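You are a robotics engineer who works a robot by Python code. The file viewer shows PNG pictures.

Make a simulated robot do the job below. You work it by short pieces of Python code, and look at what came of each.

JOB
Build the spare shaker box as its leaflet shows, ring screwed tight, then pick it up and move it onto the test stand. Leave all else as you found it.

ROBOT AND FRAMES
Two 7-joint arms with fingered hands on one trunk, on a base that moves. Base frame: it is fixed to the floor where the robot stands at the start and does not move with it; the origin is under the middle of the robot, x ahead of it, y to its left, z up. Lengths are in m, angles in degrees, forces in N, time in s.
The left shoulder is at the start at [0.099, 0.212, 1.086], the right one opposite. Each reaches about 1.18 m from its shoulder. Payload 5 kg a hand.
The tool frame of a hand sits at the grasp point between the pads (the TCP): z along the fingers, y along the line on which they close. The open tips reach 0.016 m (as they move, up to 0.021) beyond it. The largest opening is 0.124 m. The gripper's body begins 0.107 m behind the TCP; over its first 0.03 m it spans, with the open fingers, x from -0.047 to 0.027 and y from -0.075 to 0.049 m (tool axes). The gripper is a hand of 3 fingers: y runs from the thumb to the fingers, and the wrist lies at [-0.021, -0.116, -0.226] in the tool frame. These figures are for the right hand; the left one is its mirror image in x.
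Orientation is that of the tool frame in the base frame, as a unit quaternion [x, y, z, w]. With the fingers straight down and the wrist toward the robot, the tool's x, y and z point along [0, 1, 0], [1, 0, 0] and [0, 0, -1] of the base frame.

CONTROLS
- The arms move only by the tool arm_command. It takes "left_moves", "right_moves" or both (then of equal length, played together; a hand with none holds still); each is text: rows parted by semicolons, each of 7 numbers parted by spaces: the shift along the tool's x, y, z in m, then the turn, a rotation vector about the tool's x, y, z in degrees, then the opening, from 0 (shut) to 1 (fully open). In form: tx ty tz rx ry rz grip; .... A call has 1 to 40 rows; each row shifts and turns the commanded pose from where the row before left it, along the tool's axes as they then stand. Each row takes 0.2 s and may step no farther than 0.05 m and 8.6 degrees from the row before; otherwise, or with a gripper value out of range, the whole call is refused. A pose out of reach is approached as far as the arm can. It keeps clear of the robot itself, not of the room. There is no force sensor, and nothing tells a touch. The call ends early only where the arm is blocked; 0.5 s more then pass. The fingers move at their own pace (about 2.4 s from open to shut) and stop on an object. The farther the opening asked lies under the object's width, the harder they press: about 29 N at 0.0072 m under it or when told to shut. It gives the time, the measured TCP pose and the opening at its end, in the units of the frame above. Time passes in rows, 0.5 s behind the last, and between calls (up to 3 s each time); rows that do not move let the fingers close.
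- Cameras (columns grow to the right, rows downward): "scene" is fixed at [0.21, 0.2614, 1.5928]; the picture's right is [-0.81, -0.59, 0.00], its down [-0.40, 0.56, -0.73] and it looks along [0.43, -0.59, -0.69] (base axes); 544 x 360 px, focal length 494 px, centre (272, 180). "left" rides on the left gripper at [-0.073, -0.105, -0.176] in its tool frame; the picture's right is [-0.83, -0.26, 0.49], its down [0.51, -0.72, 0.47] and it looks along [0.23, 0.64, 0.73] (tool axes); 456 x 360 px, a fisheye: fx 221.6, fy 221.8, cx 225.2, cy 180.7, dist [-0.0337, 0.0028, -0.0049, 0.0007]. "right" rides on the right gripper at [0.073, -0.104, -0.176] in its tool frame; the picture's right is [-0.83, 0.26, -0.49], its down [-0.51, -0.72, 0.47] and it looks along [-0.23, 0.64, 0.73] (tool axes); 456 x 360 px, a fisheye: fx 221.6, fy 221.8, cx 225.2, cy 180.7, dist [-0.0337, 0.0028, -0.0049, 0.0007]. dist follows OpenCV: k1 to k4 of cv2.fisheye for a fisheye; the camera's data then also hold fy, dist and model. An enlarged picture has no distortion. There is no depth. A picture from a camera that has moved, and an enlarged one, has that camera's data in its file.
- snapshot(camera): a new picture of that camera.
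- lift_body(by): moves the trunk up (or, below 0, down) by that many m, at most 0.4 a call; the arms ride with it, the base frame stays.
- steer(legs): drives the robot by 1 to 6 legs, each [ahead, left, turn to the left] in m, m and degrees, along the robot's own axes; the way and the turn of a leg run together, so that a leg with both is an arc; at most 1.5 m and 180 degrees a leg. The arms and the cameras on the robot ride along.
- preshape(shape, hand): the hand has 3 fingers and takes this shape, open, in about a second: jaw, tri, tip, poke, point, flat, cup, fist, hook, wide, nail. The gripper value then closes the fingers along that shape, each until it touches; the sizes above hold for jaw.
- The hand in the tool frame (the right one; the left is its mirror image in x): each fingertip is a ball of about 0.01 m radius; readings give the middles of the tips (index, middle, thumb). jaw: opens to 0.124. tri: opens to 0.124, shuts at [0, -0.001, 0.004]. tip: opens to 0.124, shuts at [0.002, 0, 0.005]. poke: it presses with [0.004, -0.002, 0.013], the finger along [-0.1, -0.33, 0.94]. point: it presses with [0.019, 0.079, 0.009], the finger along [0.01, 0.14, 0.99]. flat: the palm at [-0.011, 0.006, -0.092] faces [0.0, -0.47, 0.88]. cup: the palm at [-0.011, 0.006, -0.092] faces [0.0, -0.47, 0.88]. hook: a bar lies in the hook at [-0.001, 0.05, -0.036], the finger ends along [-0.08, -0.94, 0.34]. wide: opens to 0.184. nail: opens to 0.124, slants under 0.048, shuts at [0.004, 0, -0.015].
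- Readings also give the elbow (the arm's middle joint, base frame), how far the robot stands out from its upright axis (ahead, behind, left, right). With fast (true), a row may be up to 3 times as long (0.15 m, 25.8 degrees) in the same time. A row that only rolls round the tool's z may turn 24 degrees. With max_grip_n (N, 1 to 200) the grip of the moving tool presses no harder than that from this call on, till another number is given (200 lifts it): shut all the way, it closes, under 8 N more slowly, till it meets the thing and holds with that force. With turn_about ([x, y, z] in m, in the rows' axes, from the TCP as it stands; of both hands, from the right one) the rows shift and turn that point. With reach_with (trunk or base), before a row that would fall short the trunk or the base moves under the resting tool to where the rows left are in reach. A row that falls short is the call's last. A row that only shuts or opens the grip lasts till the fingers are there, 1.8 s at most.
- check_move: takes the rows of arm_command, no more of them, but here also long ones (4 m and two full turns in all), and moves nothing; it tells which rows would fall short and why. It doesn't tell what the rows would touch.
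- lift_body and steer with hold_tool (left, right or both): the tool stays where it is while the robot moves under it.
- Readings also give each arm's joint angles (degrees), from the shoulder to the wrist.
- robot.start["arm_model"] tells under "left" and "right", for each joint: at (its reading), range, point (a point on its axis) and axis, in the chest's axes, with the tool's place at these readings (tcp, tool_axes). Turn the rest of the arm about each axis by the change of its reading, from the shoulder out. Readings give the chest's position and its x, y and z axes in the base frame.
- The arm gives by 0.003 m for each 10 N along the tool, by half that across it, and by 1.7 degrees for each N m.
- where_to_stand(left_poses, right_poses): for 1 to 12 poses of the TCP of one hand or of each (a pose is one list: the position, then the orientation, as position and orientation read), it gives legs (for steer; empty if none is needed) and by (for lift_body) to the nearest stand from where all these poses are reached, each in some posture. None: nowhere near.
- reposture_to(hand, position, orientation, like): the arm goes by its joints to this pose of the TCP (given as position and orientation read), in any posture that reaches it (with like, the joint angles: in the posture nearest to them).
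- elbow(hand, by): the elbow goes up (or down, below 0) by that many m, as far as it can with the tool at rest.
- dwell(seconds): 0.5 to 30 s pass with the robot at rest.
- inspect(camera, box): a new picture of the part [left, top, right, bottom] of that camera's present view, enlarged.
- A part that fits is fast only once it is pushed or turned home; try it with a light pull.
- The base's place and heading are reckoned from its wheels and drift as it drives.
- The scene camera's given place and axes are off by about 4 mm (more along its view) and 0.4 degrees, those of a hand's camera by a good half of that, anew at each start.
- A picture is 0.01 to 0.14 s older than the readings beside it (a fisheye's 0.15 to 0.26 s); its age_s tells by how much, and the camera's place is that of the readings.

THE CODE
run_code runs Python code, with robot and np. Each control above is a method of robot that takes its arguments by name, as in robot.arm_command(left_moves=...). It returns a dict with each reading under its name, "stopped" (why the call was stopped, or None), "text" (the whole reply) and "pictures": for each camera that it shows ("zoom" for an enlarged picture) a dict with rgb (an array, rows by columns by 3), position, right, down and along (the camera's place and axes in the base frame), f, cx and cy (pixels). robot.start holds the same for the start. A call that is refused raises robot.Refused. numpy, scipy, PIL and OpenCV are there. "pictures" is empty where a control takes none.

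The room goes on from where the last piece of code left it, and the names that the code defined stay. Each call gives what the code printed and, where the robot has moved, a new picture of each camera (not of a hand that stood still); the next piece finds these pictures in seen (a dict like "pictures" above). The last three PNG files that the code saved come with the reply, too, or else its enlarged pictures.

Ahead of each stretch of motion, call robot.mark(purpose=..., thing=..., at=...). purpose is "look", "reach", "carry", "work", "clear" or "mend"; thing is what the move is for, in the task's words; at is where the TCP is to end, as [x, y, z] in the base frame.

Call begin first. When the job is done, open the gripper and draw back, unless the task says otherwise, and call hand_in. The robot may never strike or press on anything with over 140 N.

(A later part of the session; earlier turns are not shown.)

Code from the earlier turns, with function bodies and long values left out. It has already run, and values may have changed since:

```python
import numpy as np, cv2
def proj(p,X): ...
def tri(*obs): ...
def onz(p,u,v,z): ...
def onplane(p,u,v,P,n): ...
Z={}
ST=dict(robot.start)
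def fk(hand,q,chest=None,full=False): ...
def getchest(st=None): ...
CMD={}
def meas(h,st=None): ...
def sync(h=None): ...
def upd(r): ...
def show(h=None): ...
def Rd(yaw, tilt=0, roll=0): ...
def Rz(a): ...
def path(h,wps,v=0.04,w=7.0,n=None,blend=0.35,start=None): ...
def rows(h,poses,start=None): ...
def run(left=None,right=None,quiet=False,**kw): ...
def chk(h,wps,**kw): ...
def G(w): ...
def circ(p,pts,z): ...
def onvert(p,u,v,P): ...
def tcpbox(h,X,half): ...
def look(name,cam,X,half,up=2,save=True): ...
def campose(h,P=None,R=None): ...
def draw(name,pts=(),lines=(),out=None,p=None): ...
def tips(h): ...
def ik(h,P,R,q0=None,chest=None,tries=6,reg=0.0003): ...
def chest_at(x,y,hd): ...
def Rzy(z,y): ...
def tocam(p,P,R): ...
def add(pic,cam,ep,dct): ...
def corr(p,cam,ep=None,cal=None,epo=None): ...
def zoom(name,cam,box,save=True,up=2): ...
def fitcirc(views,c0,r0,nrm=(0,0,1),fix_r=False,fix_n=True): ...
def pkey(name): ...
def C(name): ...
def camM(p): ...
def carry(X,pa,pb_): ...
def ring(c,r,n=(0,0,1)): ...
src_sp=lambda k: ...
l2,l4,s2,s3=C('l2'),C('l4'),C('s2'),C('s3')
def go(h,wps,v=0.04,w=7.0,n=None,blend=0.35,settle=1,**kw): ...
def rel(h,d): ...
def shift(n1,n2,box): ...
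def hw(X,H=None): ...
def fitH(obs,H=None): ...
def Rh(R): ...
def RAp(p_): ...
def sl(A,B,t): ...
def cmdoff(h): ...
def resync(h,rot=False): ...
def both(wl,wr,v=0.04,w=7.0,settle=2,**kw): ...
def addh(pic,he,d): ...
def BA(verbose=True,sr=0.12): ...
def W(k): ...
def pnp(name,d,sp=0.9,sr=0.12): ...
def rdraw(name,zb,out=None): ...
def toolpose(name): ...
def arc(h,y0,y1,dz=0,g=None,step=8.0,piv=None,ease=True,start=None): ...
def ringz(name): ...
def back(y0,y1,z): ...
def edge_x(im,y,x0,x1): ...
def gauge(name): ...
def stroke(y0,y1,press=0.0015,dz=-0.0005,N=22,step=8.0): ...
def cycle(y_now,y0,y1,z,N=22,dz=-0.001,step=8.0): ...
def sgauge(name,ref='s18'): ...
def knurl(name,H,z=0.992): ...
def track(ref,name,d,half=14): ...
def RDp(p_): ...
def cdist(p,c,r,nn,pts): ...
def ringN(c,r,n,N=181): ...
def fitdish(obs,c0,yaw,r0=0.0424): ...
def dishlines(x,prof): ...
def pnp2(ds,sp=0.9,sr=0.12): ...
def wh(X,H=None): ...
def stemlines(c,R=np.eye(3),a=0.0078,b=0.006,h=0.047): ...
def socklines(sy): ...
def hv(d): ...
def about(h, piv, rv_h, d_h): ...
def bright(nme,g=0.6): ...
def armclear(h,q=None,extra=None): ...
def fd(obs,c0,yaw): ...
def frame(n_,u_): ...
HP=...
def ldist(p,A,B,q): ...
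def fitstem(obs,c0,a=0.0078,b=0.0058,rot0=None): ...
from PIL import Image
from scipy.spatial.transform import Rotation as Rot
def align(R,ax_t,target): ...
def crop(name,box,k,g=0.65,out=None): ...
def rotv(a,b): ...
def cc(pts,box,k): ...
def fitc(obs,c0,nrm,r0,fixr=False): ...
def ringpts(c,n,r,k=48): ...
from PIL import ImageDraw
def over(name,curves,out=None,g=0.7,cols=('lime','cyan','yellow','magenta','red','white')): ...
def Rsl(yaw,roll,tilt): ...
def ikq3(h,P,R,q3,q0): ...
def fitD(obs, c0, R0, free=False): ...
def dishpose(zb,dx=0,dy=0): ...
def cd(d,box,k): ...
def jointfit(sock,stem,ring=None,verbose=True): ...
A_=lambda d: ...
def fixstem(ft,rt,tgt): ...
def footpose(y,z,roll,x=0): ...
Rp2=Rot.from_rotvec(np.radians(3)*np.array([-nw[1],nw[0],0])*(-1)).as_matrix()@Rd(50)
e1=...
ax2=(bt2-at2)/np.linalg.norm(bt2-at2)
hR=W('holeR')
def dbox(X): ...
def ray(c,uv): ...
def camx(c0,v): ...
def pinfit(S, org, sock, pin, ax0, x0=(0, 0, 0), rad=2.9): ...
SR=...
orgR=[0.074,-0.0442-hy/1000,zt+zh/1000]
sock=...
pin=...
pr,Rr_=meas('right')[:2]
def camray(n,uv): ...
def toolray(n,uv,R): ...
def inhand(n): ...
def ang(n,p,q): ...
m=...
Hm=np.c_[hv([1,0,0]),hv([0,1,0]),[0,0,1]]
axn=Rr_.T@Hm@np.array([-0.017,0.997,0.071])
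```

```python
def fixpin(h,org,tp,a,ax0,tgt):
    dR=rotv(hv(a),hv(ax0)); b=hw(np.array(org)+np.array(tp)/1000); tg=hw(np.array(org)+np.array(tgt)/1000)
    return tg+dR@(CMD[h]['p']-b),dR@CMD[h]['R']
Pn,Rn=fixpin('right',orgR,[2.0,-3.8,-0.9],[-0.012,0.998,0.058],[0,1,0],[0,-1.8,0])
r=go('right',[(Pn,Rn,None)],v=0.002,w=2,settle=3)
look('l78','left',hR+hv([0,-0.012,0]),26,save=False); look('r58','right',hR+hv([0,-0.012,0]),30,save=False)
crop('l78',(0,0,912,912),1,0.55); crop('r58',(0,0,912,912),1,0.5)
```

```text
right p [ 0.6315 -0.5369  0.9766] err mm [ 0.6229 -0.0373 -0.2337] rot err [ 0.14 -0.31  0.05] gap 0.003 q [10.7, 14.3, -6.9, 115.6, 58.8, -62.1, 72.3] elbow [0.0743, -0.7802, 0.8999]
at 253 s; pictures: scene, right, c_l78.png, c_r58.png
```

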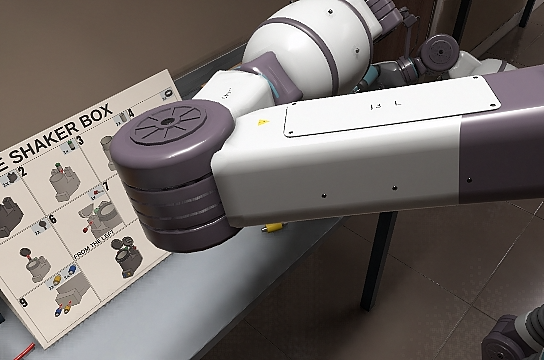

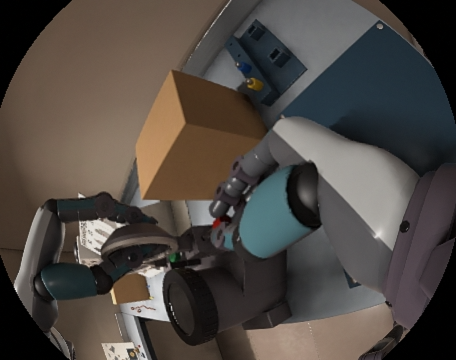

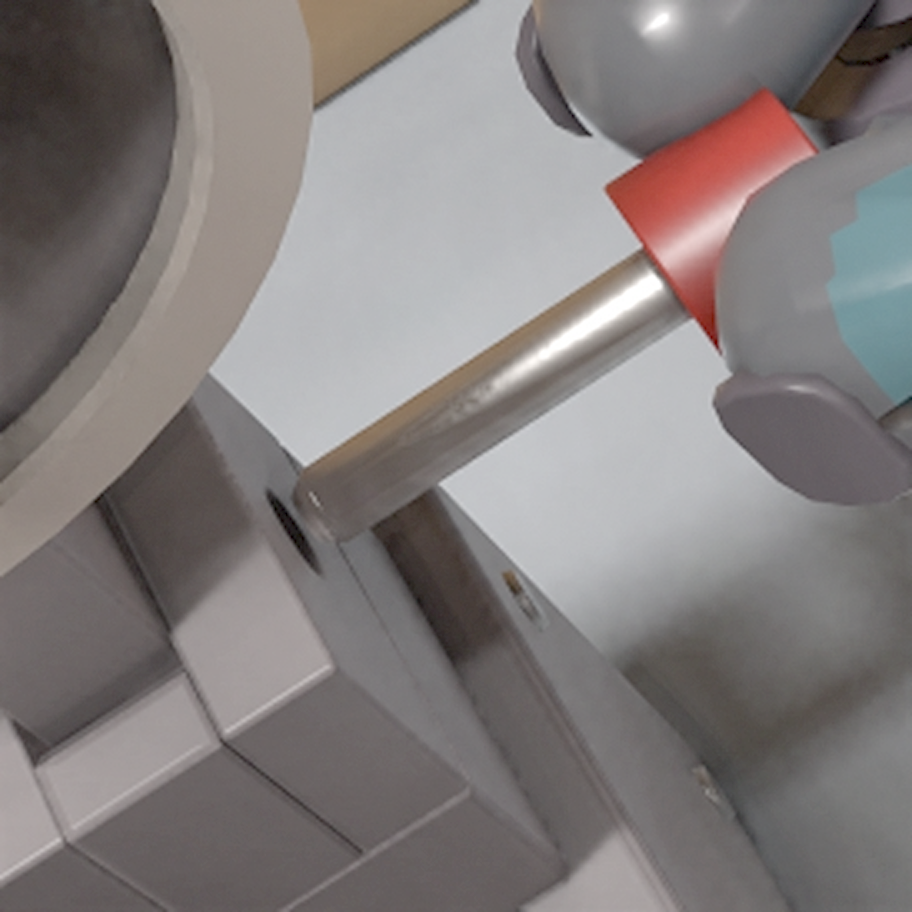

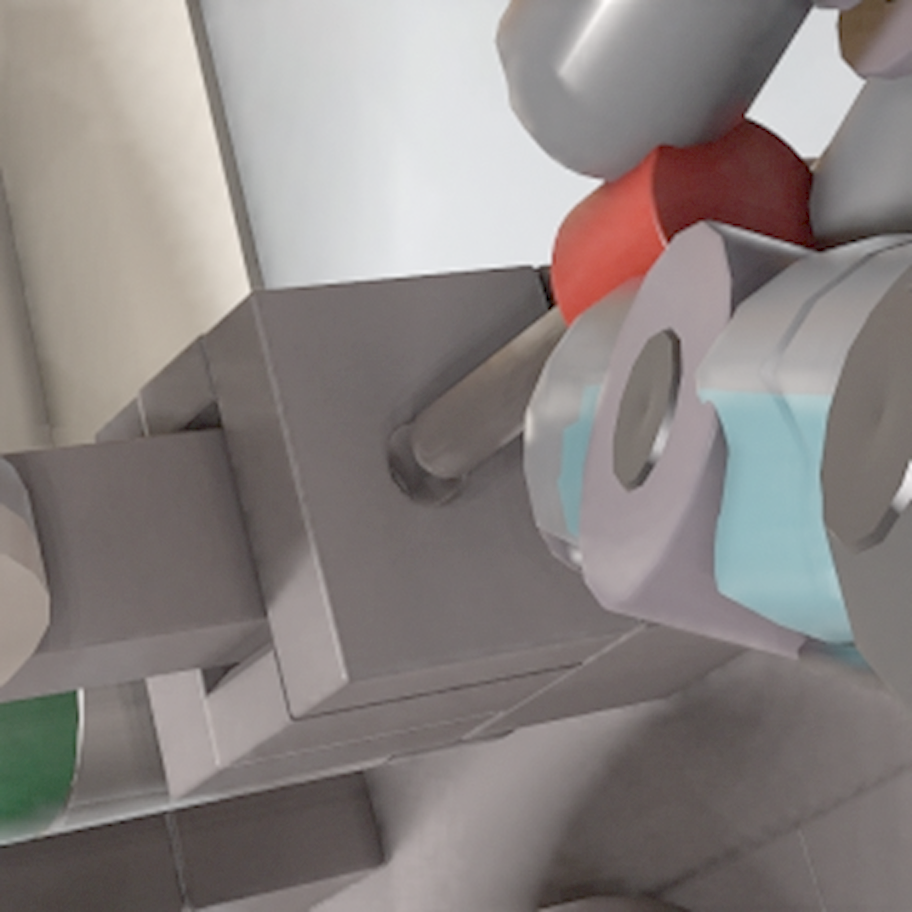

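```python
sock={'l78':sock['l77'],
 'r58':{'R+-':(254,291),'R--':(347,680),'Rs1':(291,717),'R-+':(171,798),'Rm--':(648,625),'Rm-+':(462,740),'Rs3':(202,334),'holeR':(428,462),'Rm+-':(533,266),'Rb-+':(386,863),'R++':(97,440)}}
pn={'l78':{'sil':[(310,461),(480,350),(643,249),(347,541),(520,428),(691,318)],('c',0):(311,513),('sil',7.75):[(608,186),(690,136),(762,90)],('c',31):(671,280)},
    'r58':{'sil':[(420,412),(490,358),(558,306),(460,476),(523,432)],('ring',1.2,2.9):[(411,434),(418,459),(446,478)],('ring',44.8,7.75):[(652,179),(666,242),(659,149),(746,119),(812,179)],('ring',31,7.75):[(552,259),(565,221),(566,322)]}}
tp,a=pinfit(SR,orgR,sock,pn,[0,1,0],x0=(0,-2,0))
```

```text
tip [-72.69 -46.76 140.22] axis [ 0.48   0.54  -0.692] r 1.73 rms 0.969 max 5.38 sd [1.48 1.41 1.99 1.39 1.87]
at 253 s; pictures: none, as the robot has not moved
```

```python
for x0 in [(0.5,-2.2,0.3),(0.8,-1.5,-0.3),(0.2,-3,0.1)]:
    tp,a=pinfit(SR,orgR,sock,pn,[0,1,0],x0=x0)
print([np.round(proj(C('r58'),hw(np.array(orgR)+SR[k]/1000)),0) for k in sock['r58']])
print([np.round(proj(C('l78'),hw(np.array(orgR)+SR[k]/1000)),0) for k in sock['l77']] if 'l77' in sock else [np.round(proj(C('l78'),hw(np.array(orgR)+SR[k]/1000)),0) for k in sock['l78']])
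```

```text
tip [-77.14 -55.85 152.16] axis [ 0.528  0.474 -0.705] r 1.87 rms 0.994 max 5.09 sd [1.57 1.6  2.   1.83 2.37]
tip [-78.34 -58.72 154.25] axis [ 0.528  0.478 -0.702] r 1.88 rms 0.996 max 5.0 sd [1.58 1.63 1.97 1.78 2.31]
tip [-72.8  -47.16 140.44] axis [ 0.479  0.542 -0.691] r 1.72 rms 0.969 max 5.37 sd [1.47 1.41 1.97 1.38 1.86]
[array([237., 301.]), array([332., 687.]), array([279., 725.]), array([162., 808.]), array([629., 631.]), array([447., 749.]), array([189., 346.]), array([410., 470.]), array([524., 274.]), array([657., 706.]), array([ 83., 445.])]
[array([308., 668.]), array([198., 741.]), array([ 47., 840.]), array([446., 788.]), array([545., 874.]), array([267., 537.]), array([ 14., 767.])]
at 253 s; pictures: none, as the robot has not moved
```

```python
del sock['r58']['Rb-+']
tp,a=pinfit(SR,orgR,sock,pn,[0,1,0],x0=(0.3,-2,0.1))
```

```text
tip [ 0.4  -2.26  0.21] axis [0.004 1.    0.01 ] r 2.95 rms 0.137 max 0.48 sd [0.1  0.18 0.18 0.23 0.27]
at 253 s; pictures: none, as the robot has not moved
```

```python
robot.mark(purpose='work',thing='second red pin',at=(CMD['right']['p']+hv([0,0.033,0])).tolist())
P,R=CMD['right']['p']+hv([-0.0003,0,-0.0001]),CMD['right']['R'].copy()
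r=run(right=[(P+hv([0,d,0]),R,0.0) for d in [0.0015,0.003,0.0045,0.006,0.006]])
look('l79','left',hR+hv([0,-0.012,0]),26,save=False)
s1=shift('l78','l79',(0,600,450,912)); s2=shift('l78','l79',(600,80,850,400)); print(s1,s2)
if np.linalg.norm(s1[0])<6 and np.linalg.norm(s2[0])>55:
    r=run(right=[(P+hv([0,d,0]),R,0.0) for d in [0.008,0.010,0.012,0.014,0.016,0.016]])
    look('l79','left',hR+hv([0,-0.012,0]),26,save=False)
    print(shift('l78','l79',(0,600,450,912)))
print(ST['right_fingertips'])
crop('l79',(0,0,912,912),1,0.55)
```

```text
right p [ 0.6321 -0.5304  0.9782] err mm [1.1209 0.4561 1.4663] rot err [ 0.17 -0.39 -0.01] gap 0.0033 q [10.7, 14.0, -7.3, 115.8, 58.1, -62.1, 72.7] elbow [0.0762, -0.7776, 0.8991]
Traceback (most recent call last):
  File "code189", line 5, in <module>
    s1=shift('l78','l79',(0,600,450,912)); s2=shift('l78','l79',(600,80,850,400)); print(s1,s2)
  File "code36", line 7, in shift
    sc=cv2.matchTemplate(B[y0-m:y1+m,x0-m:x1+m],A[y0:y1,x0:x1],cv2.TM_CCOEFF_NORMED); j,i=np.unravel_index(sc.argmax(),sc.shape)
cv2.error: OpenCV(4.12.0) /io/opencv/modules/imgproc/src/templmatch.cpp:1179: error: (-215:Assertion failed) _img.size().height <= _templ.size().height && _img.size().width <= _templ.size().width in function 'matchTemplate'
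at 255 s; pictures: scene, right, 476_zoom.png
```

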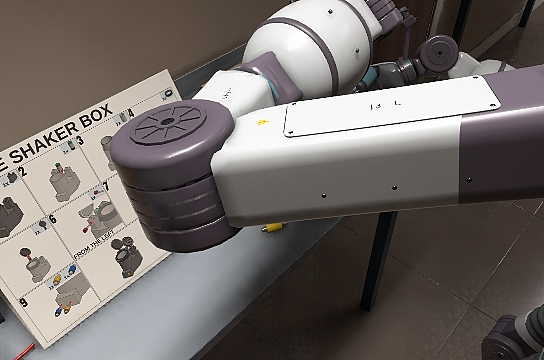

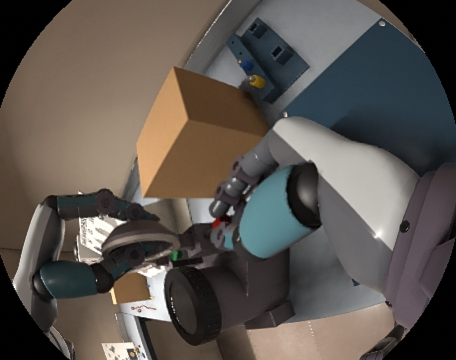

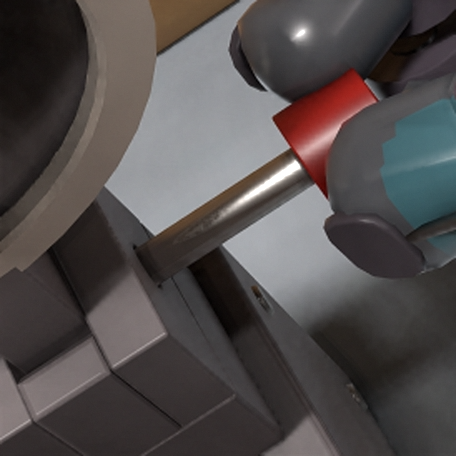

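```python
r=run(right=[(P+hv([0,d,0]),R,0.0) for d in [0.008,0.010,0.012,0.014,0.016,0.018,0.018]])
look('l80','left',hR+hv([0,-0.012,0]),26,save=False)
print(shift('l78','l80',(80,620,450,830)))
print(ST['right_fingertips']); show('left')
crop('l80',(0,0,912,912),1,0.55)
```

```text
right p [ 0.6326 -0.5177  0.9767] err mm [ 0.8182  1.1829 -0.0337] rot err [ 0.07 -0.27  0.02] gap 0.0043 q [10.9, 13.2, -8.3, 115.9, 56.7, -61.9, 73.3] elbow [0.0766, -0.7721, 0.8981]
(array([0.14, 1.42]), 0.991)
[[0.0121, 0.0127, 0.0048], [-0.0126, 0.0078, 0.0042], [0.0006, -0.0121, 0.003]]
left p [ 0.6517 -0.4725  1.0403] err mm [-0.1927  1.4318  2.2024] rot err [ 0.46 -0.11 -0.3 ] gap 0.0039 q [85.5, 44.1, -89.3, 127.4, 32.9, -79.6, 82.9] elbow [0.4855, 0.024, 1.2725]
at 257 s; pictures: scene, right, c_l80.png
```

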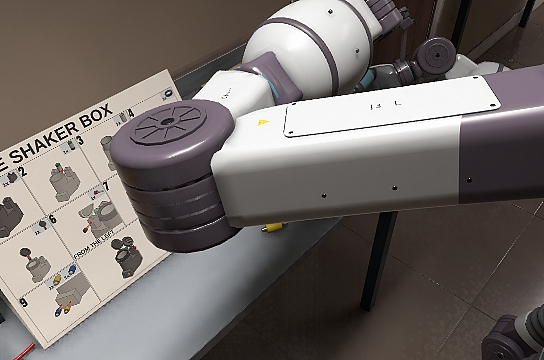

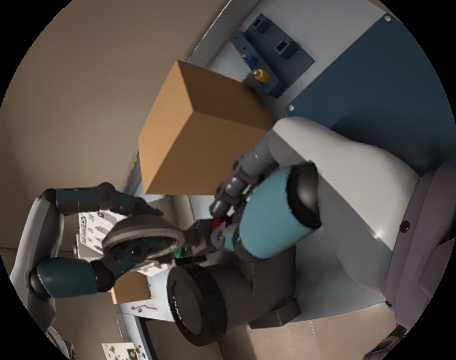

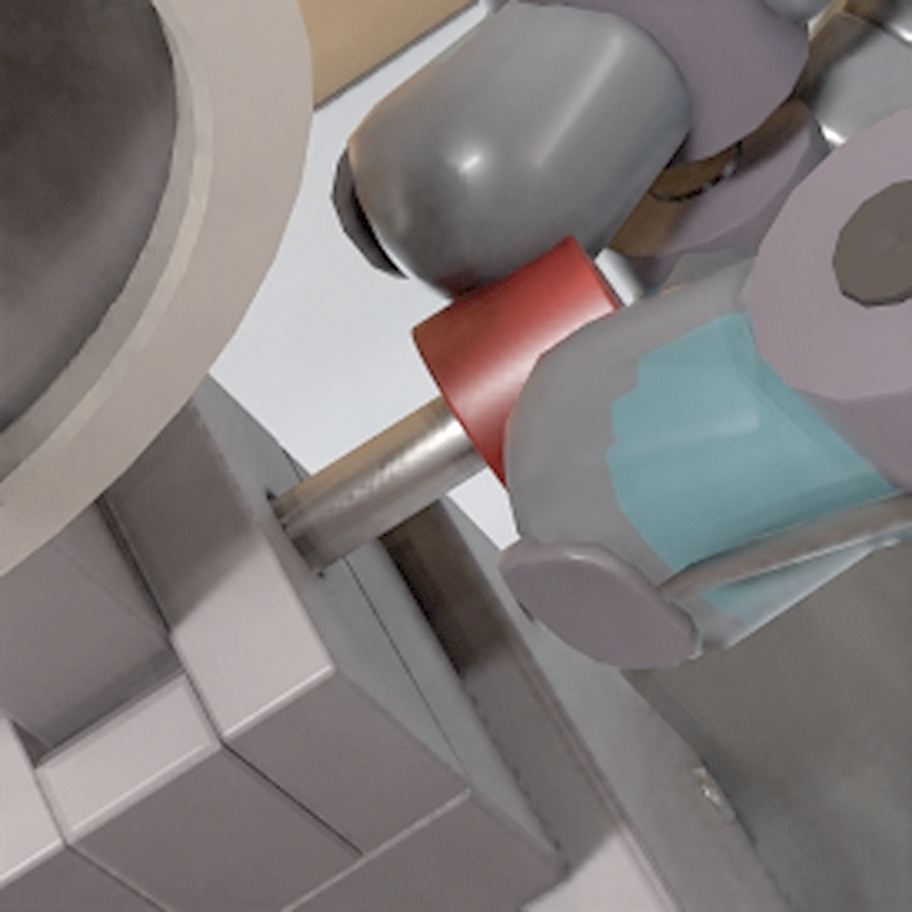

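```python
r=run(right=[(P+hv([0,d,0]),R,0.0) for d in [0.021,0.024,0.027,0.029,0.029]])
look('l81','left',hR+hv([0,-0.012,0]),26,save=False)
print(shift('l78','l81',(80,700,350,830)))
print(ST['right_fingertips'],[np.round(wh(x),4) for x in tips('right')])
crop('l81',(0,0,912,912),1,0.55)
look('r59','right',hw([0.07,-0.02,1.02]),80)
```

```text
right p [ 0.6332 -0.5089  0.9757] err mm [ 0.6824 -0.9924 -1.0337] rot err [ 0.14 -0.31  0.05] gap 0.0043 q [11.2, 12.4, -9.1, 115.8, 55.6, -61.7, 73.8] elbow [0.0803, -0.7644, 0.8968]
(array([0.61, 0.8 ]), 0.997)
[[0.0121, 0.0127, 0.0048], [-0.0126, 0.0078, 0.0042], [0.0006, -0.0121, 0.003]] [array([ 0.0877, -0.0774,  0.9781]), array([ 0.0696, -0.078 ,  0.9606]), array([ 0.0607, -0.0766,  0.9827])]
at 258 s; pictures: scene, right, c_l81.png, r59.png
```

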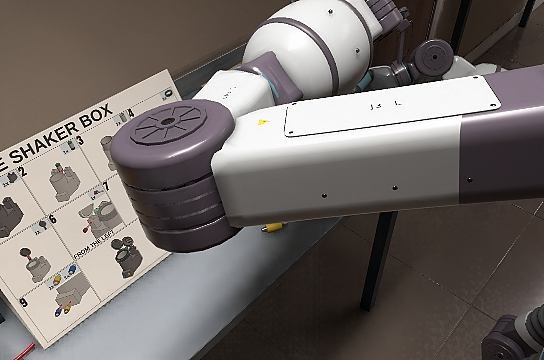

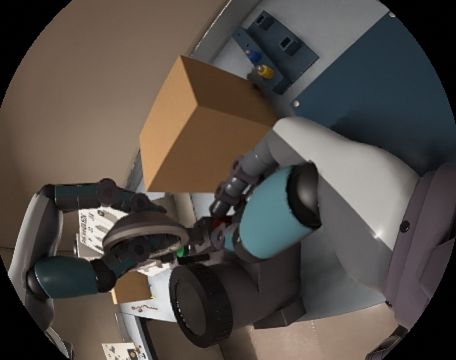

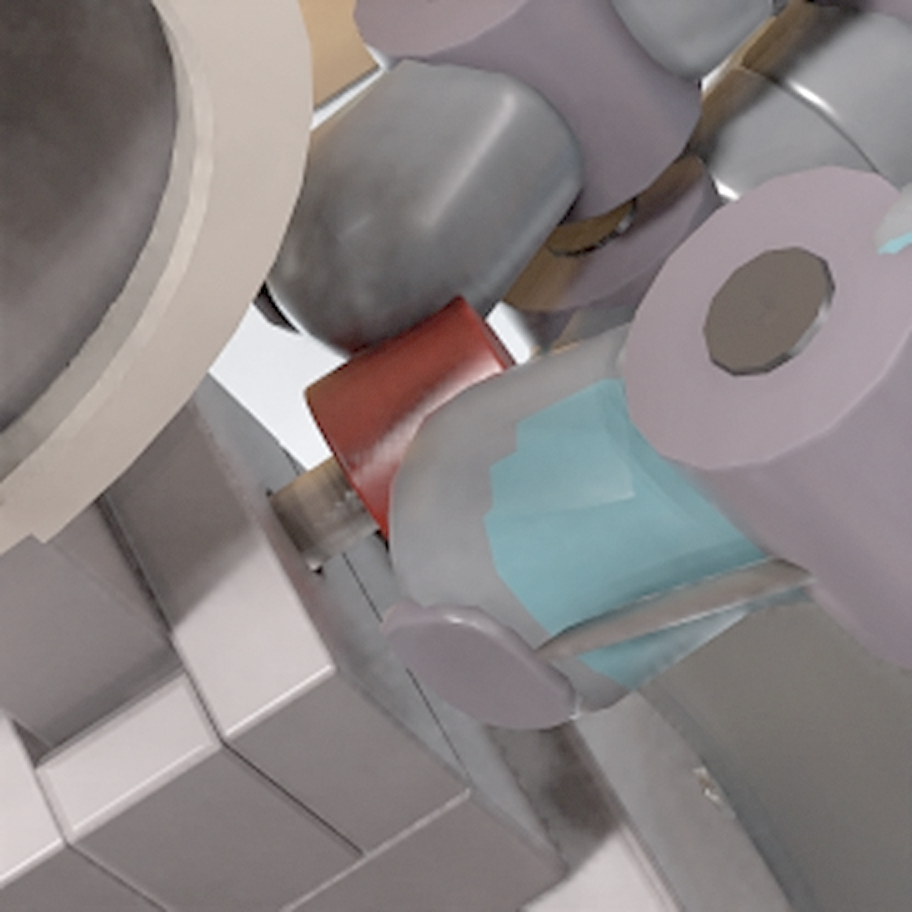

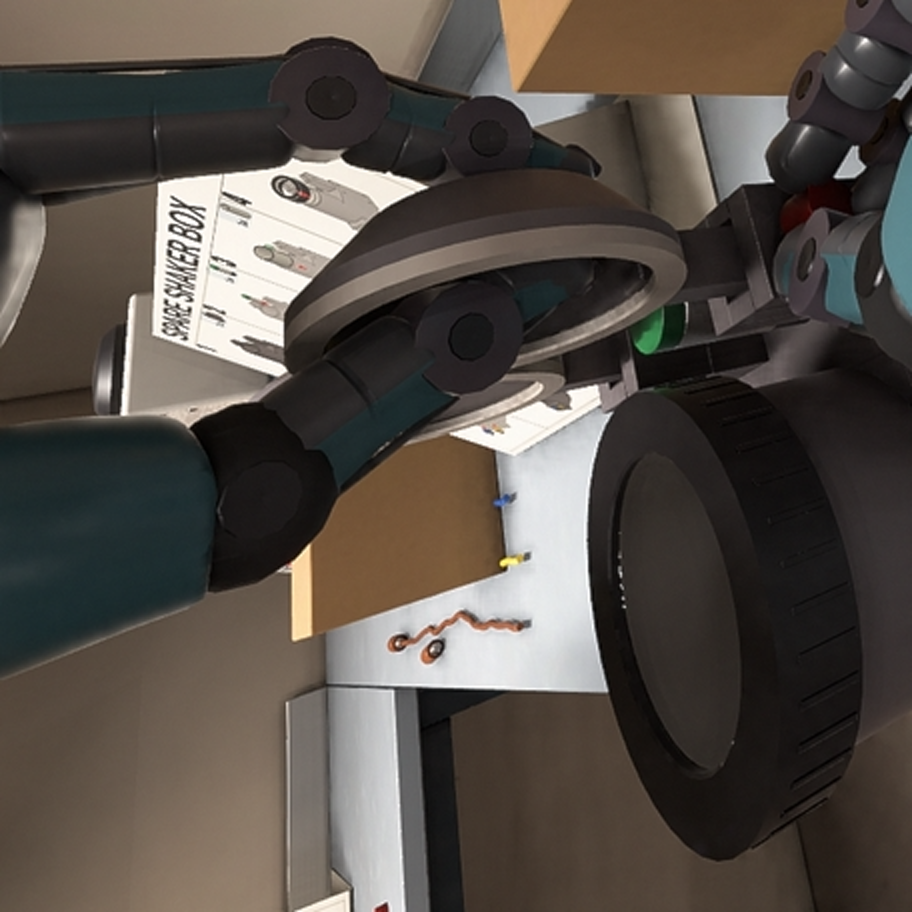

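```python
import os,glob
print(sorted(Z.keys())[:200])
print(os.getcwd(), sorted(glob.glob('*.png'))[:20])
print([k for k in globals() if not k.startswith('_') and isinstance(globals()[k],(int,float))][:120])
```

```text
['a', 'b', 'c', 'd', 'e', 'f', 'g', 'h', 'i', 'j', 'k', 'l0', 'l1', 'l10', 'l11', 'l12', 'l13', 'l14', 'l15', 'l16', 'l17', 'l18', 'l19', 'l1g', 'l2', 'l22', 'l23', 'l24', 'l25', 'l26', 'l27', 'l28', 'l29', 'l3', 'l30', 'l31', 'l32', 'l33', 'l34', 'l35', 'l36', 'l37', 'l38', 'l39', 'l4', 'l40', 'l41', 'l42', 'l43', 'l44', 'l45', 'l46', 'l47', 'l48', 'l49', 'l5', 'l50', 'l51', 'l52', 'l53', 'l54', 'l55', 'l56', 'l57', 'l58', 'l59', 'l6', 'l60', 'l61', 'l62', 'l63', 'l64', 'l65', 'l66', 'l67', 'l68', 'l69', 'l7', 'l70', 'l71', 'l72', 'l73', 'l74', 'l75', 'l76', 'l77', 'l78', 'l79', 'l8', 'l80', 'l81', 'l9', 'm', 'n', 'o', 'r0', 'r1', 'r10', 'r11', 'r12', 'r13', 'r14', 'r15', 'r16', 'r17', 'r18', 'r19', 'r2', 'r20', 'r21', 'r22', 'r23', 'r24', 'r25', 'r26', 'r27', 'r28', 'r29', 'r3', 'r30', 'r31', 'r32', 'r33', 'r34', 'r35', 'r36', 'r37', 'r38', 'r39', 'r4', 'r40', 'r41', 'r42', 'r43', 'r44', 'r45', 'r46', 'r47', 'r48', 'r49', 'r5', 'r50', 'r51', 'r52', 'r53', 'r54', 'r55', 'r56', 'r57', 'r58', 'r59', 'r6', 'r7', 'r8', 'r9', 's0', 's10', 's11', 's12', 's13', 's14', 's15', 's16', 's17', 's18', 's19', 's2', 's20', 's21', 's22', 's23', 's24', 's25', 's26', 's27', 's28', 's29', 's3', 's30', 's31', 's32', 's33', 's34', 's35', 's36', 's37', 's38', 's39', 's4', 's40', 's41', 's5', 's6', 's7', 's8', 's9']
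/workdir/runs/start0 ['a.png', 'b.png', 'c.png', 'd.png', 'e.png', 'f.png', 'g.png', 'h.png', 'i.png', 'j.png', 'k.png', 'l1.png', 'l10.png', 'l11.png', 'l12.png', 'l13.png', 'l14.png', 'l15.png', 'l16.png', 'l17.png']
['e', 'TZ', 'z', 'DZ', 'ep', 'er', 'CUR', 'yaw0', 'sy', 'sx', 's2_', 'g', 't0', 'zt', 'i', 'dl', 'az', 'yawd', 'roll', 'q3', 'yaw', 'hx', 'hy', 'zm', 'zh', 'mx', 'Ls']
at 258 s; pictures: none, as the robot has not moved
```

```python
ims=[Image.fromarray(Z[k]['rgb']).resize((400,int(400*Z[k]['rgb'].shape[0]/Z[k]['rgb'].shape[1]))) for k in 'abcdefghijkmno']
Wd=Image.new('RGB',(1600,1280))
for i,im in enumerate(ims):
    ImageDraw.Draw(im).text((5,5),'abcdefghijkmno'[i],fill='red'); Wd.paste(im,((i%4)*400,(i//4)*320))
Wd.save('/tmp/sheet.png')
```

```text
at 258 s; pictures: sheet.png
```

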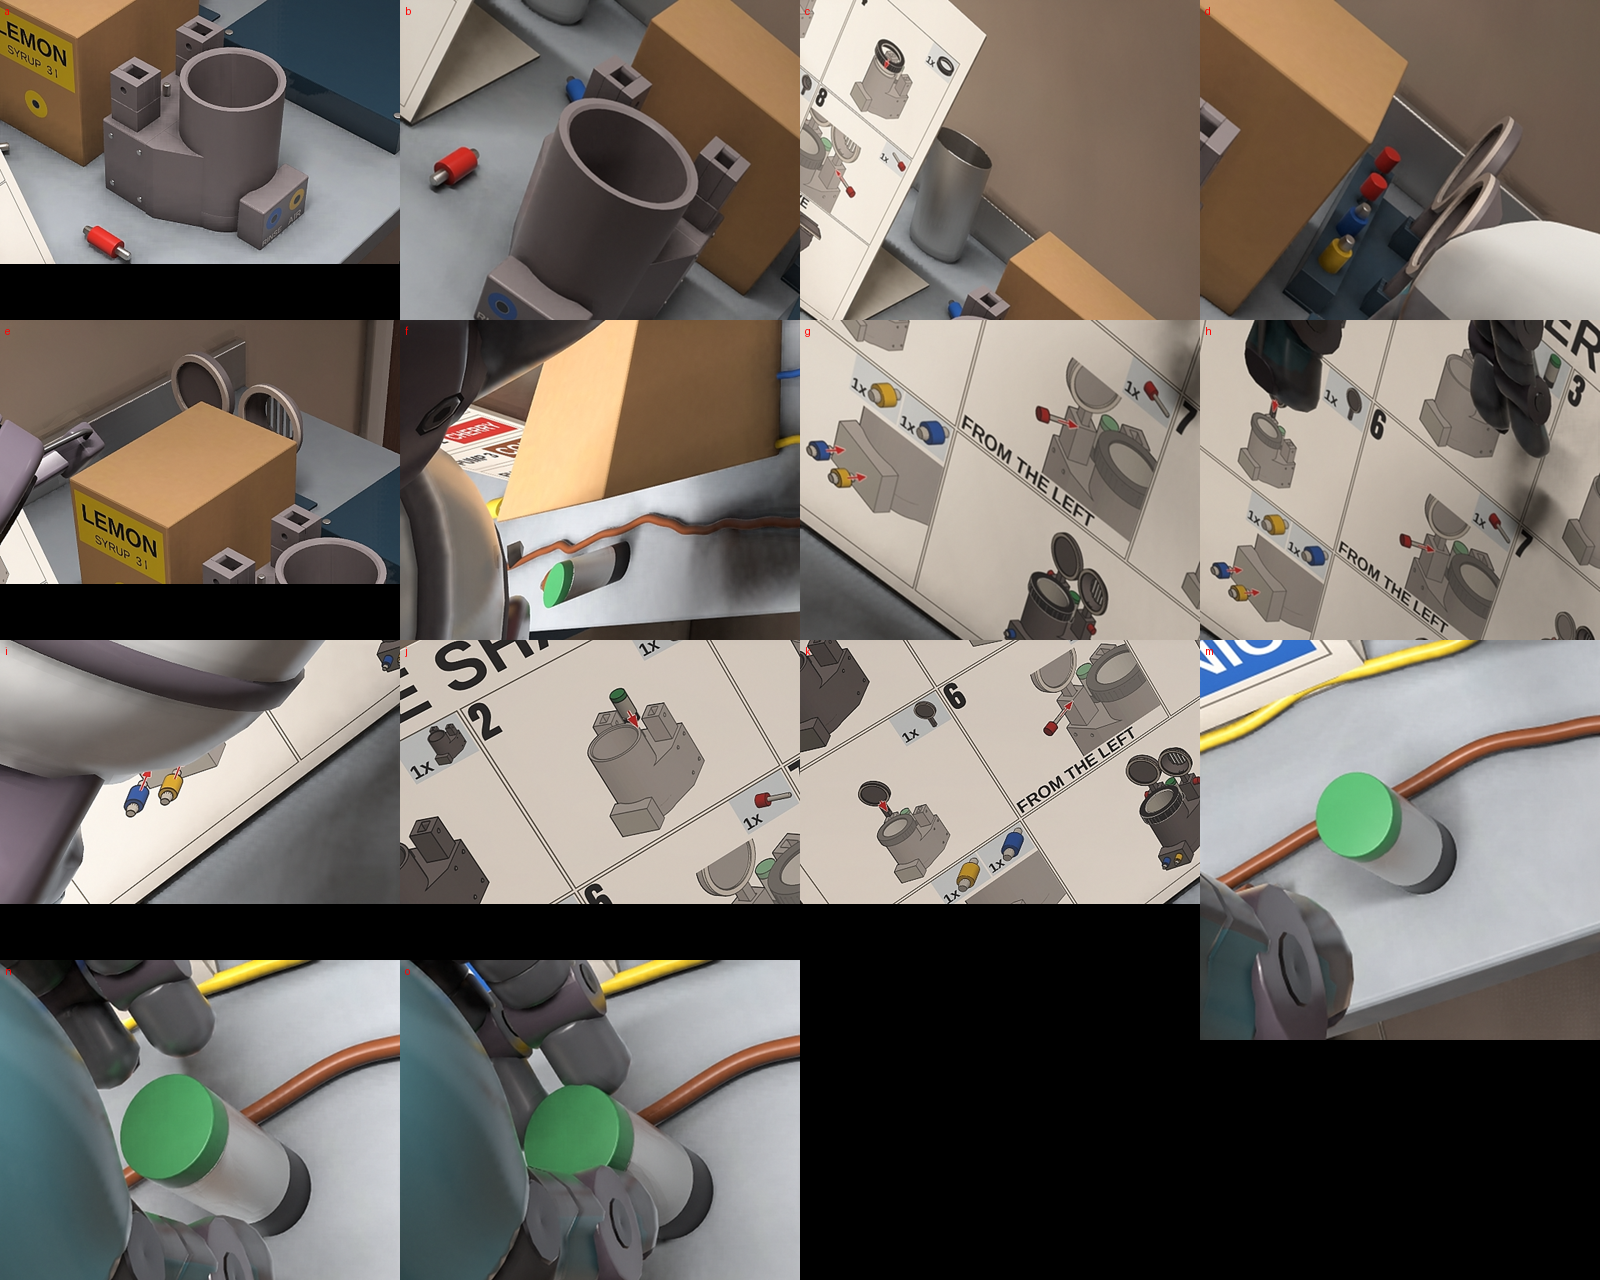

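```python
PLd,RLd=CMD['left']['p'].copy(),CMD['left']['R'].copy()
robot.mark(purpose='clear',thing='slotted dish',at=(PLd+hv([-0.0115,0,0.075])).tolist())
r=run(left=[(PLd,RLd,G(0.018))])
L=[(PLd+hv([-0.0115*t,0,0.002*t]),RLd,G(0.018+0.032*t)) for t in [0.25,0.5,0.75,1,1]]
r=run(left=L)
print([np.round(wh(x),4) for x in tips('left')])
look('r60','right',hw([0.07,-0.02,1.02]),80)
```

```text
left p [ 0.6518 -0.4733  1.0391] err mm [-0.0927  0.6318  1.0024] rot err [ 0.46 -0.11 -0.3 ] gap 0.0173 q [85.4, 44.0, -89.4, 127.4, 32.8, -79.6, 83.0] elbow [0.4857, 0.0223, 1.2712]
left p [ 0.6402 -0.4712  1.0404] err mm [-0.2184  1.9626  0.3024] rot err [ 0.56  0.13 -0.3 ] gap 0.0485 q [85.1, 44.4, -89.2, 129.0, 32.5, -80.7, 83.6] elbow [0.4842, 0.0248, 1.2669]
[array([ 0.1074, -0.0592,  1.0389]), array([ 0.111 , -0.0361,  1.0387]), array([ 0.0395, -0.0375,  1.0328])]
at 261 s; pictures: scene, left, r60.png
```

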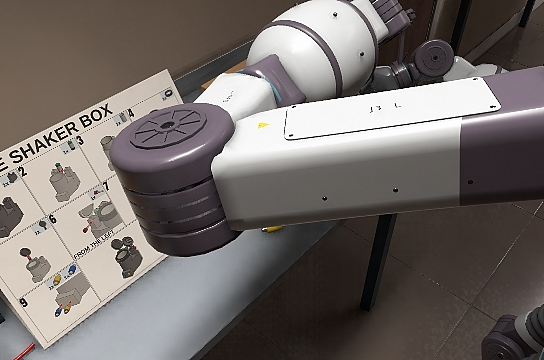

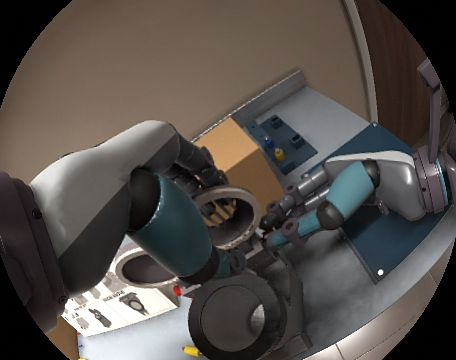

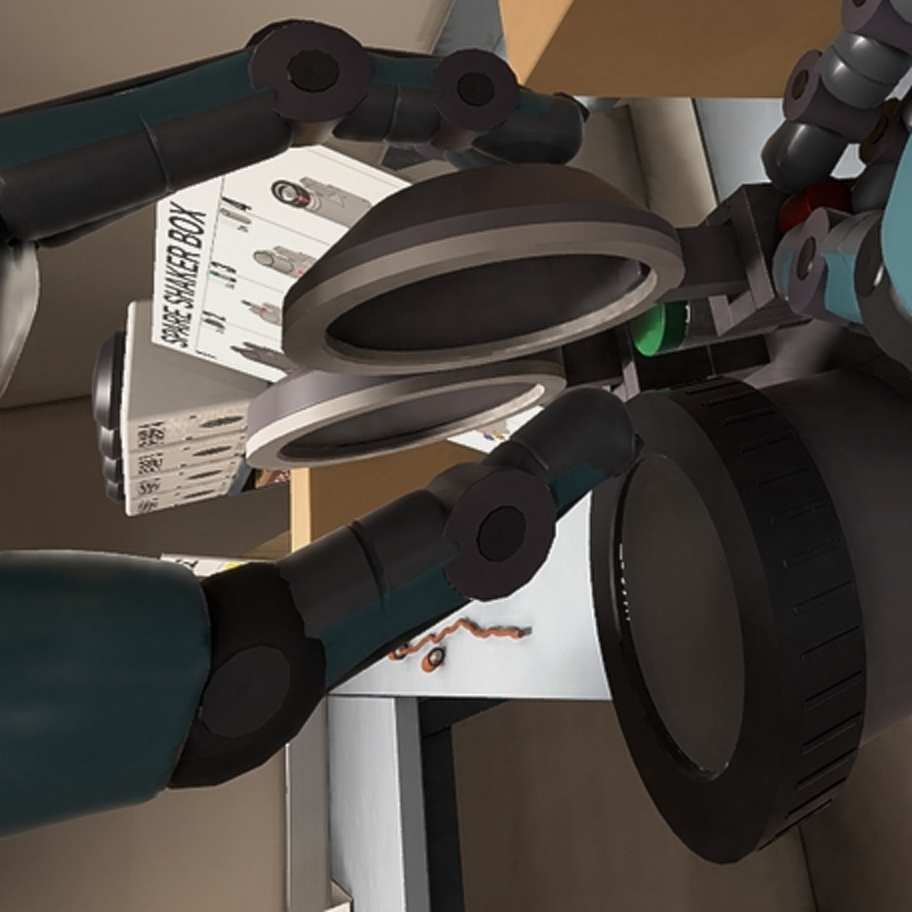

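```python
Rring=Rd(HP[2]-90)
Pring=hw([0,0,0.9965])
P=CMD['left']['p'].copy()
robot.mark(purpose='reach',thing='shaker box',at=Pring.tolist())
wps=[(P+[0,0,0.085],RLd,G(0.055)),(hw([0.02,-0.012,1.135]),sl(RLd,Rring,0.62),G(0.1)),(hw([-0.002,0,1.09]),Rring,1.0),(hw([0,0,1.028]),Rring,1.0)]
ps=path('left',wps,v=0.03,w=7.5)
dpts=np.r_[np.concatenate([ringpts(hw([0.066+d,s*0.0442,1.049]),hv([1,0,0]),r_,24) for s in(1,-1) for d,r_ in[(0,0.0424),(0.012,0.0424),(0.024,0.028)]])]
def handpts(g,h='left'):
    w=0.124*g/2; sg=1 if h=='left' else -1
    pts=[]
    for x in(-0.012,0.012): pts+=[(x,w+0.01,0.005,0.0105),(x,w*0.85+0.02,-0.014,0.013),(x,w*0.6+0.035,-0.042,0.015),(x,w*0.3+0.035,-0.08,0.016)]
    pts+=[(0,-w-0.01,0.003,0.011),(0,-w*0.8-0.025,-0.019,0.015),(0,-w*0.5-0.04,-0.05,0.016),(0,-w*0.2-0.05,-0.085,0.024)]
    return np.array(pts)
for i,(P_,R_,g) in enumerate(ps):
    hp_=handpts(g); X=P_+hp_[:,:3]@R_.T
    print(i,np.round(wh(P_),3),round(g,2),'%.3f'%(np.linalg.norm(X[:,None]-dpts[None],axis=2)-hp_[:,3:4]).min(),end=' | ')
t_=chk('left',wps,v=0.03,w=7.5)['text']
```

```text
0 [ 0.075 -0.045  1.053] 0.41 0.010 | 1 [ 0.075 -0.045  1.078] 0.42 0.010 | 2 [ 0.075 -0.045  1.106] 0.43 0.018 | 3 [ 0.071 -0.043  1.123] 0.46 0.030 | 4 [ 0.064 -0.038  1.127] 0.51 0.033 | 5 [ 0.056 -0.034  1.128] 0.57 0.031 | 6 [ 0.049 -0.029  1.13 ] 0.62 0.030 | 7 [ 0.041 -0.024  1.131] 0.67 0.030 | 8 [ 0.033 -0.02   1.133] 0.72 0.030 | 9 [ 0.025 -0.015  1.133] 0.77 0.030 | 10 [ 0.019 -0.011  1.129] 0.82 0.027 | 11 [ 0.013 -0.008  1.121] 0.87 0.024 | 12 [ 0.008 -0.005  1.111] 0.91 0.026 | 13 [ 0.003 -0.003  1.1  ] 0.96 0.034 | 14 [-0.001 -0.     1.086] 1.0 0.044 | 15 [-0.001 -0.     1.06 ] 1.0 0.042 | 16 [-0.    -0.     1.038] 1.0 0.039 | 17 [0.    0.    1.028] 1.0 0.040 | every row is in reach
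left fingertips at the last pose, as now bent (base frame): [[0.554, -0.456, 1.024], [0.578, -0.457, 1.024], [0.571, -0.387, 1.026]]
at 261 s; pictures: scene
```

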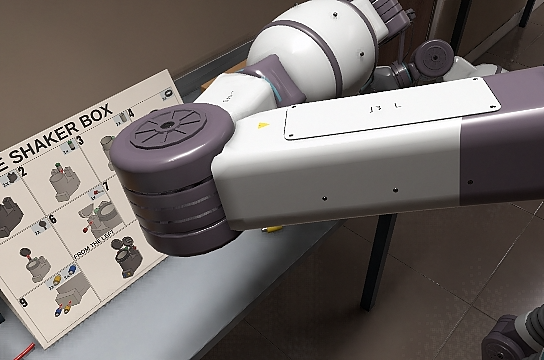

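```python
r=go('left',wps,v=0.03,w=7.5,settle=2)
print([np.round(wh(x),4) for x in tips('left')]); show('right')
look('r61','right',hw([0.02,-0.03,1.0]),90)
look('l82','left',hw([0.0,0,0.97]),110)
look('s42','scene',hw([0.0,0,0.96]),70)
```

```text
left p [ 0.5683 -0.4215  1.0285] err mm [-0.4171  1.9551  0.5   ] rot err [ 0.11 -0.   -0.06] gap 0.1192 q [87.8, 55.7, -89.6, 120.9, 95.2, -51.5, -28.4] elbow [0.4286, 0.0974, 1.2982]
[array([-0.0139, -0.0694,  1.0243]), array([ 0.0112, -0.0693,  1.0242]), array([-0.0009,  0.0734,  1.027 ])]
right p [ 0.6333 -0.5089  0.976 ] err mm [ 0.7824 -0.9924 -0.7337] rot err [ 0.14 -0.47 -0.3 ] gap 0.0041 q [10.9, 12.3, -9.1, 116.0, 55.0, -61.5, 74.1] elbow [0.0791, -0.7623, 0.897]
at 265 s; pictures: scene, left, r61.png, l82.png, s42.png
```

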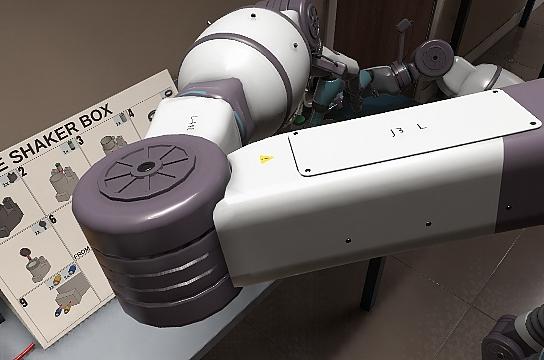

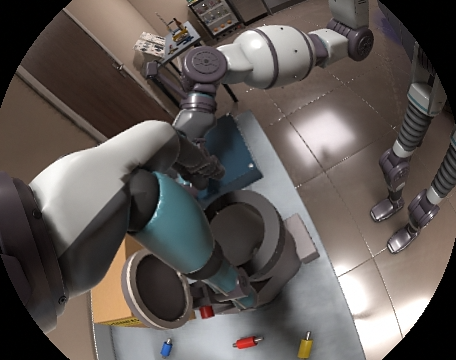

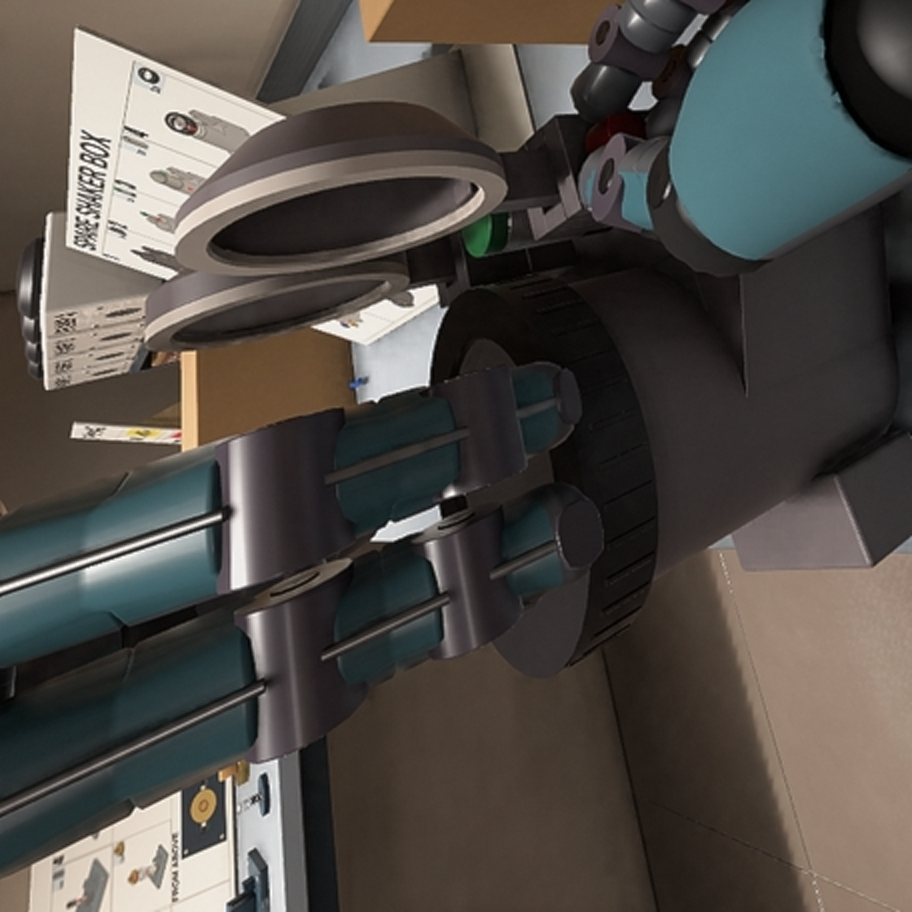

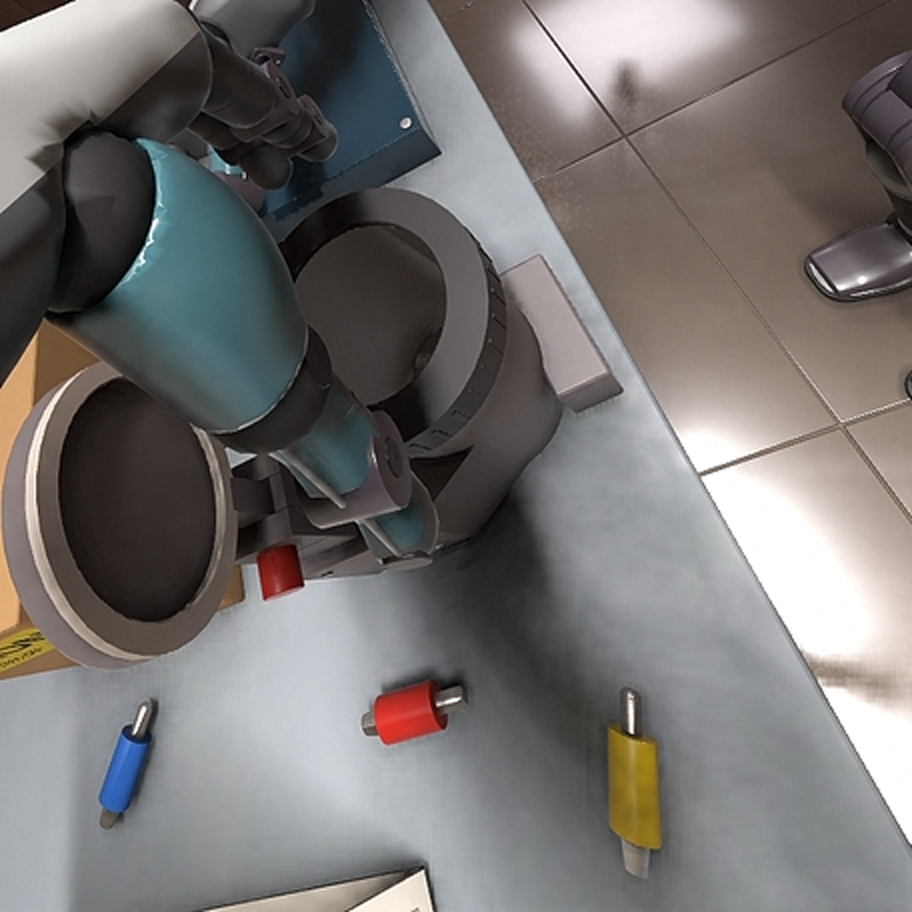

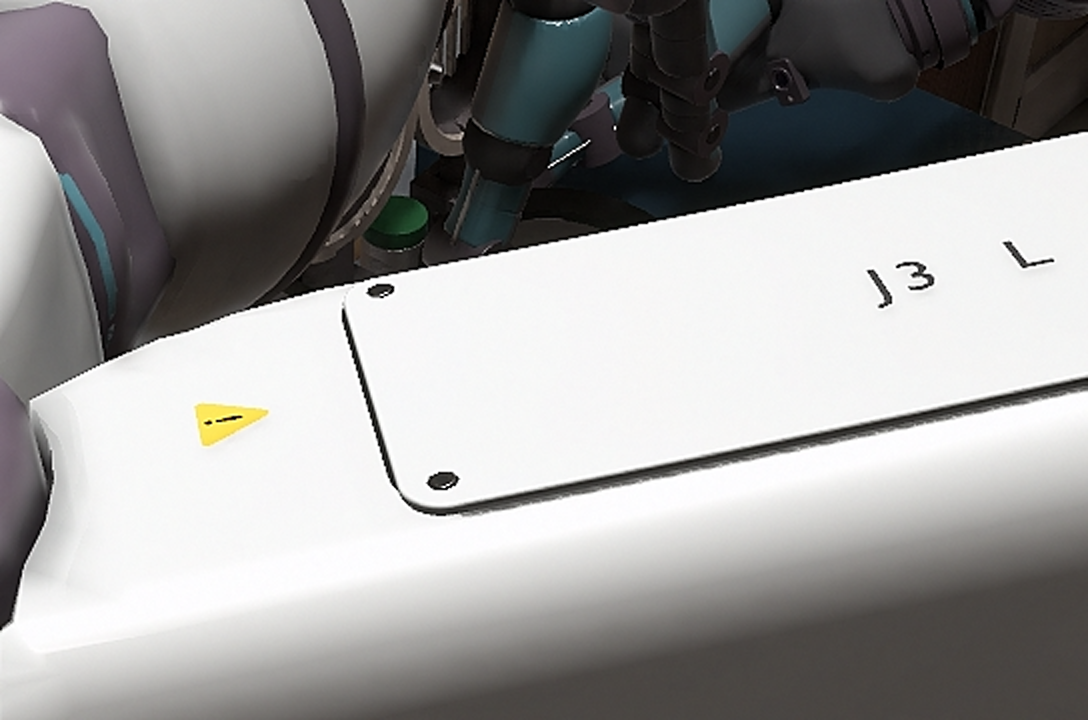

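```python
e1=fitc({'l82':[(380,187),(330,203),(450,214),(486,280),(489,330),(465,395),(420,432),(290,237)],'r61':[(432,350),(450,305),(490,288),(545,677),(505,648)]},hw([0,0,1.003]),[0,0,1],0.0525,fixr=True); print(wh(e1[0]),e1[1:])
c_=circ(C('l82'),[(380,187),(330,203),(450,214),(486,280),(489,330),(465,395),(420,432),(290,237)],1.003); print(c_)
over('l82',[ringpts(hw([0,0,1.003]),np.array([0.001,0,1.]),0.0525),np.array([hw(x) for x in [(-0.068,0.033,0.896),(-0.068,-0.033,0.896),(-0.044,-0.033,0.896)]])])
```

```text
Traceback (most recent call last):
  File "code197", line 1, in <module>
    e1=fitc({'l82':[(380,187),(330,203),(450,214),(486,280),(489,330),(465,395),(420,432),(290,237)],'r61':[(432,350),(450,305),(490,288),(545,677),(505,648)]},hw([0,0,1.003]),[0,0,1],0.0525,fixr=True); print(wh(e1[0]),e1[1:])
  File "code123", line 12, in fitc
    s=least_squares(f,np.zeros(4)); return c0+s.x[:3]/1000,r0+s.x[3]/1000,np.round(s.fun,2)
  File "code123", line 9, in f
    X=onplane(C(n),u,v,c,nrm); out.append((np.linalg.norm(X-c)-r)*1000)
  File "code7", line 38, in onplane
    o,d=ray(p,u,v);n=np.array(n,float);return o+d*((np.array(P)-o)@n)/(d@n)
        ~~~^^^^^^^
TypeError: ray() takes 2 positional arguments but 3 were given
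at 265 s; pictures: none, as the robot has not moved
```

```python
import cv2
def ray(c,u,v=None):
    two=v is None
    if two: u,v=u
    if c.get('dist') is not None and len(c.get('dist',[]))>0 and c.get('model'):
        K=np.array([[c['f'],0,c['cx']],[0,c.get('fy',c['f']),c['cy']],[0,0,1.]])
        x,y=cv2.fisheye.undistortPoints(np.array([[[u,v]]],float),K,np.array(c['dist'],float))[0,0]
    else: x,y=(u-c['cx'])/c['f'],(v-c['cy'])/c['f']
    d=np.array(c['along'])+np.array(c['right'])*x+np.array(c['down'])*y; d=d/np.linalg.norm(d)
    return d if two else (np.array(c['position']),d)
print(tri((C('r54'),425,433),(C('l74'),483,574)))
pts82=[(380,187),(330,203),(450,214),(486,280),(489,330),(465,395),(420,432),(290,237)]
c_=circ(C('l82'),pts82,1.003); print(c_, wh(np.r_[c_[0][:2],1.003]) if hasattr(c_[0],'__len__') else wh([c_[0],c_[1],1.003]))
over('l82',[ringpts(hw([0,0,1.003]),np.array([0.001,0,1.]),0.0525),np.array([hw(x) for x in [(-0.068,0.033,0.896),(-0.068,-0.033,0.896),(-0.044,-0.033,0.896)]])])
```

```text
(array([ 0.9711, -0.6265,  0.8998]), array([0.0004, 0.0004]))
(array([ 0.5684, -0.4238]), np.float64(0.051626302333931506), array([ 0.0008,  0.0002, -0.0008, -0.0007,  0.0004,  0.0011, -0.0007, -0.0004])) [-0.0003 -0.0003  1.003 ]
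at 265 s; pictures: o_l82.png
```

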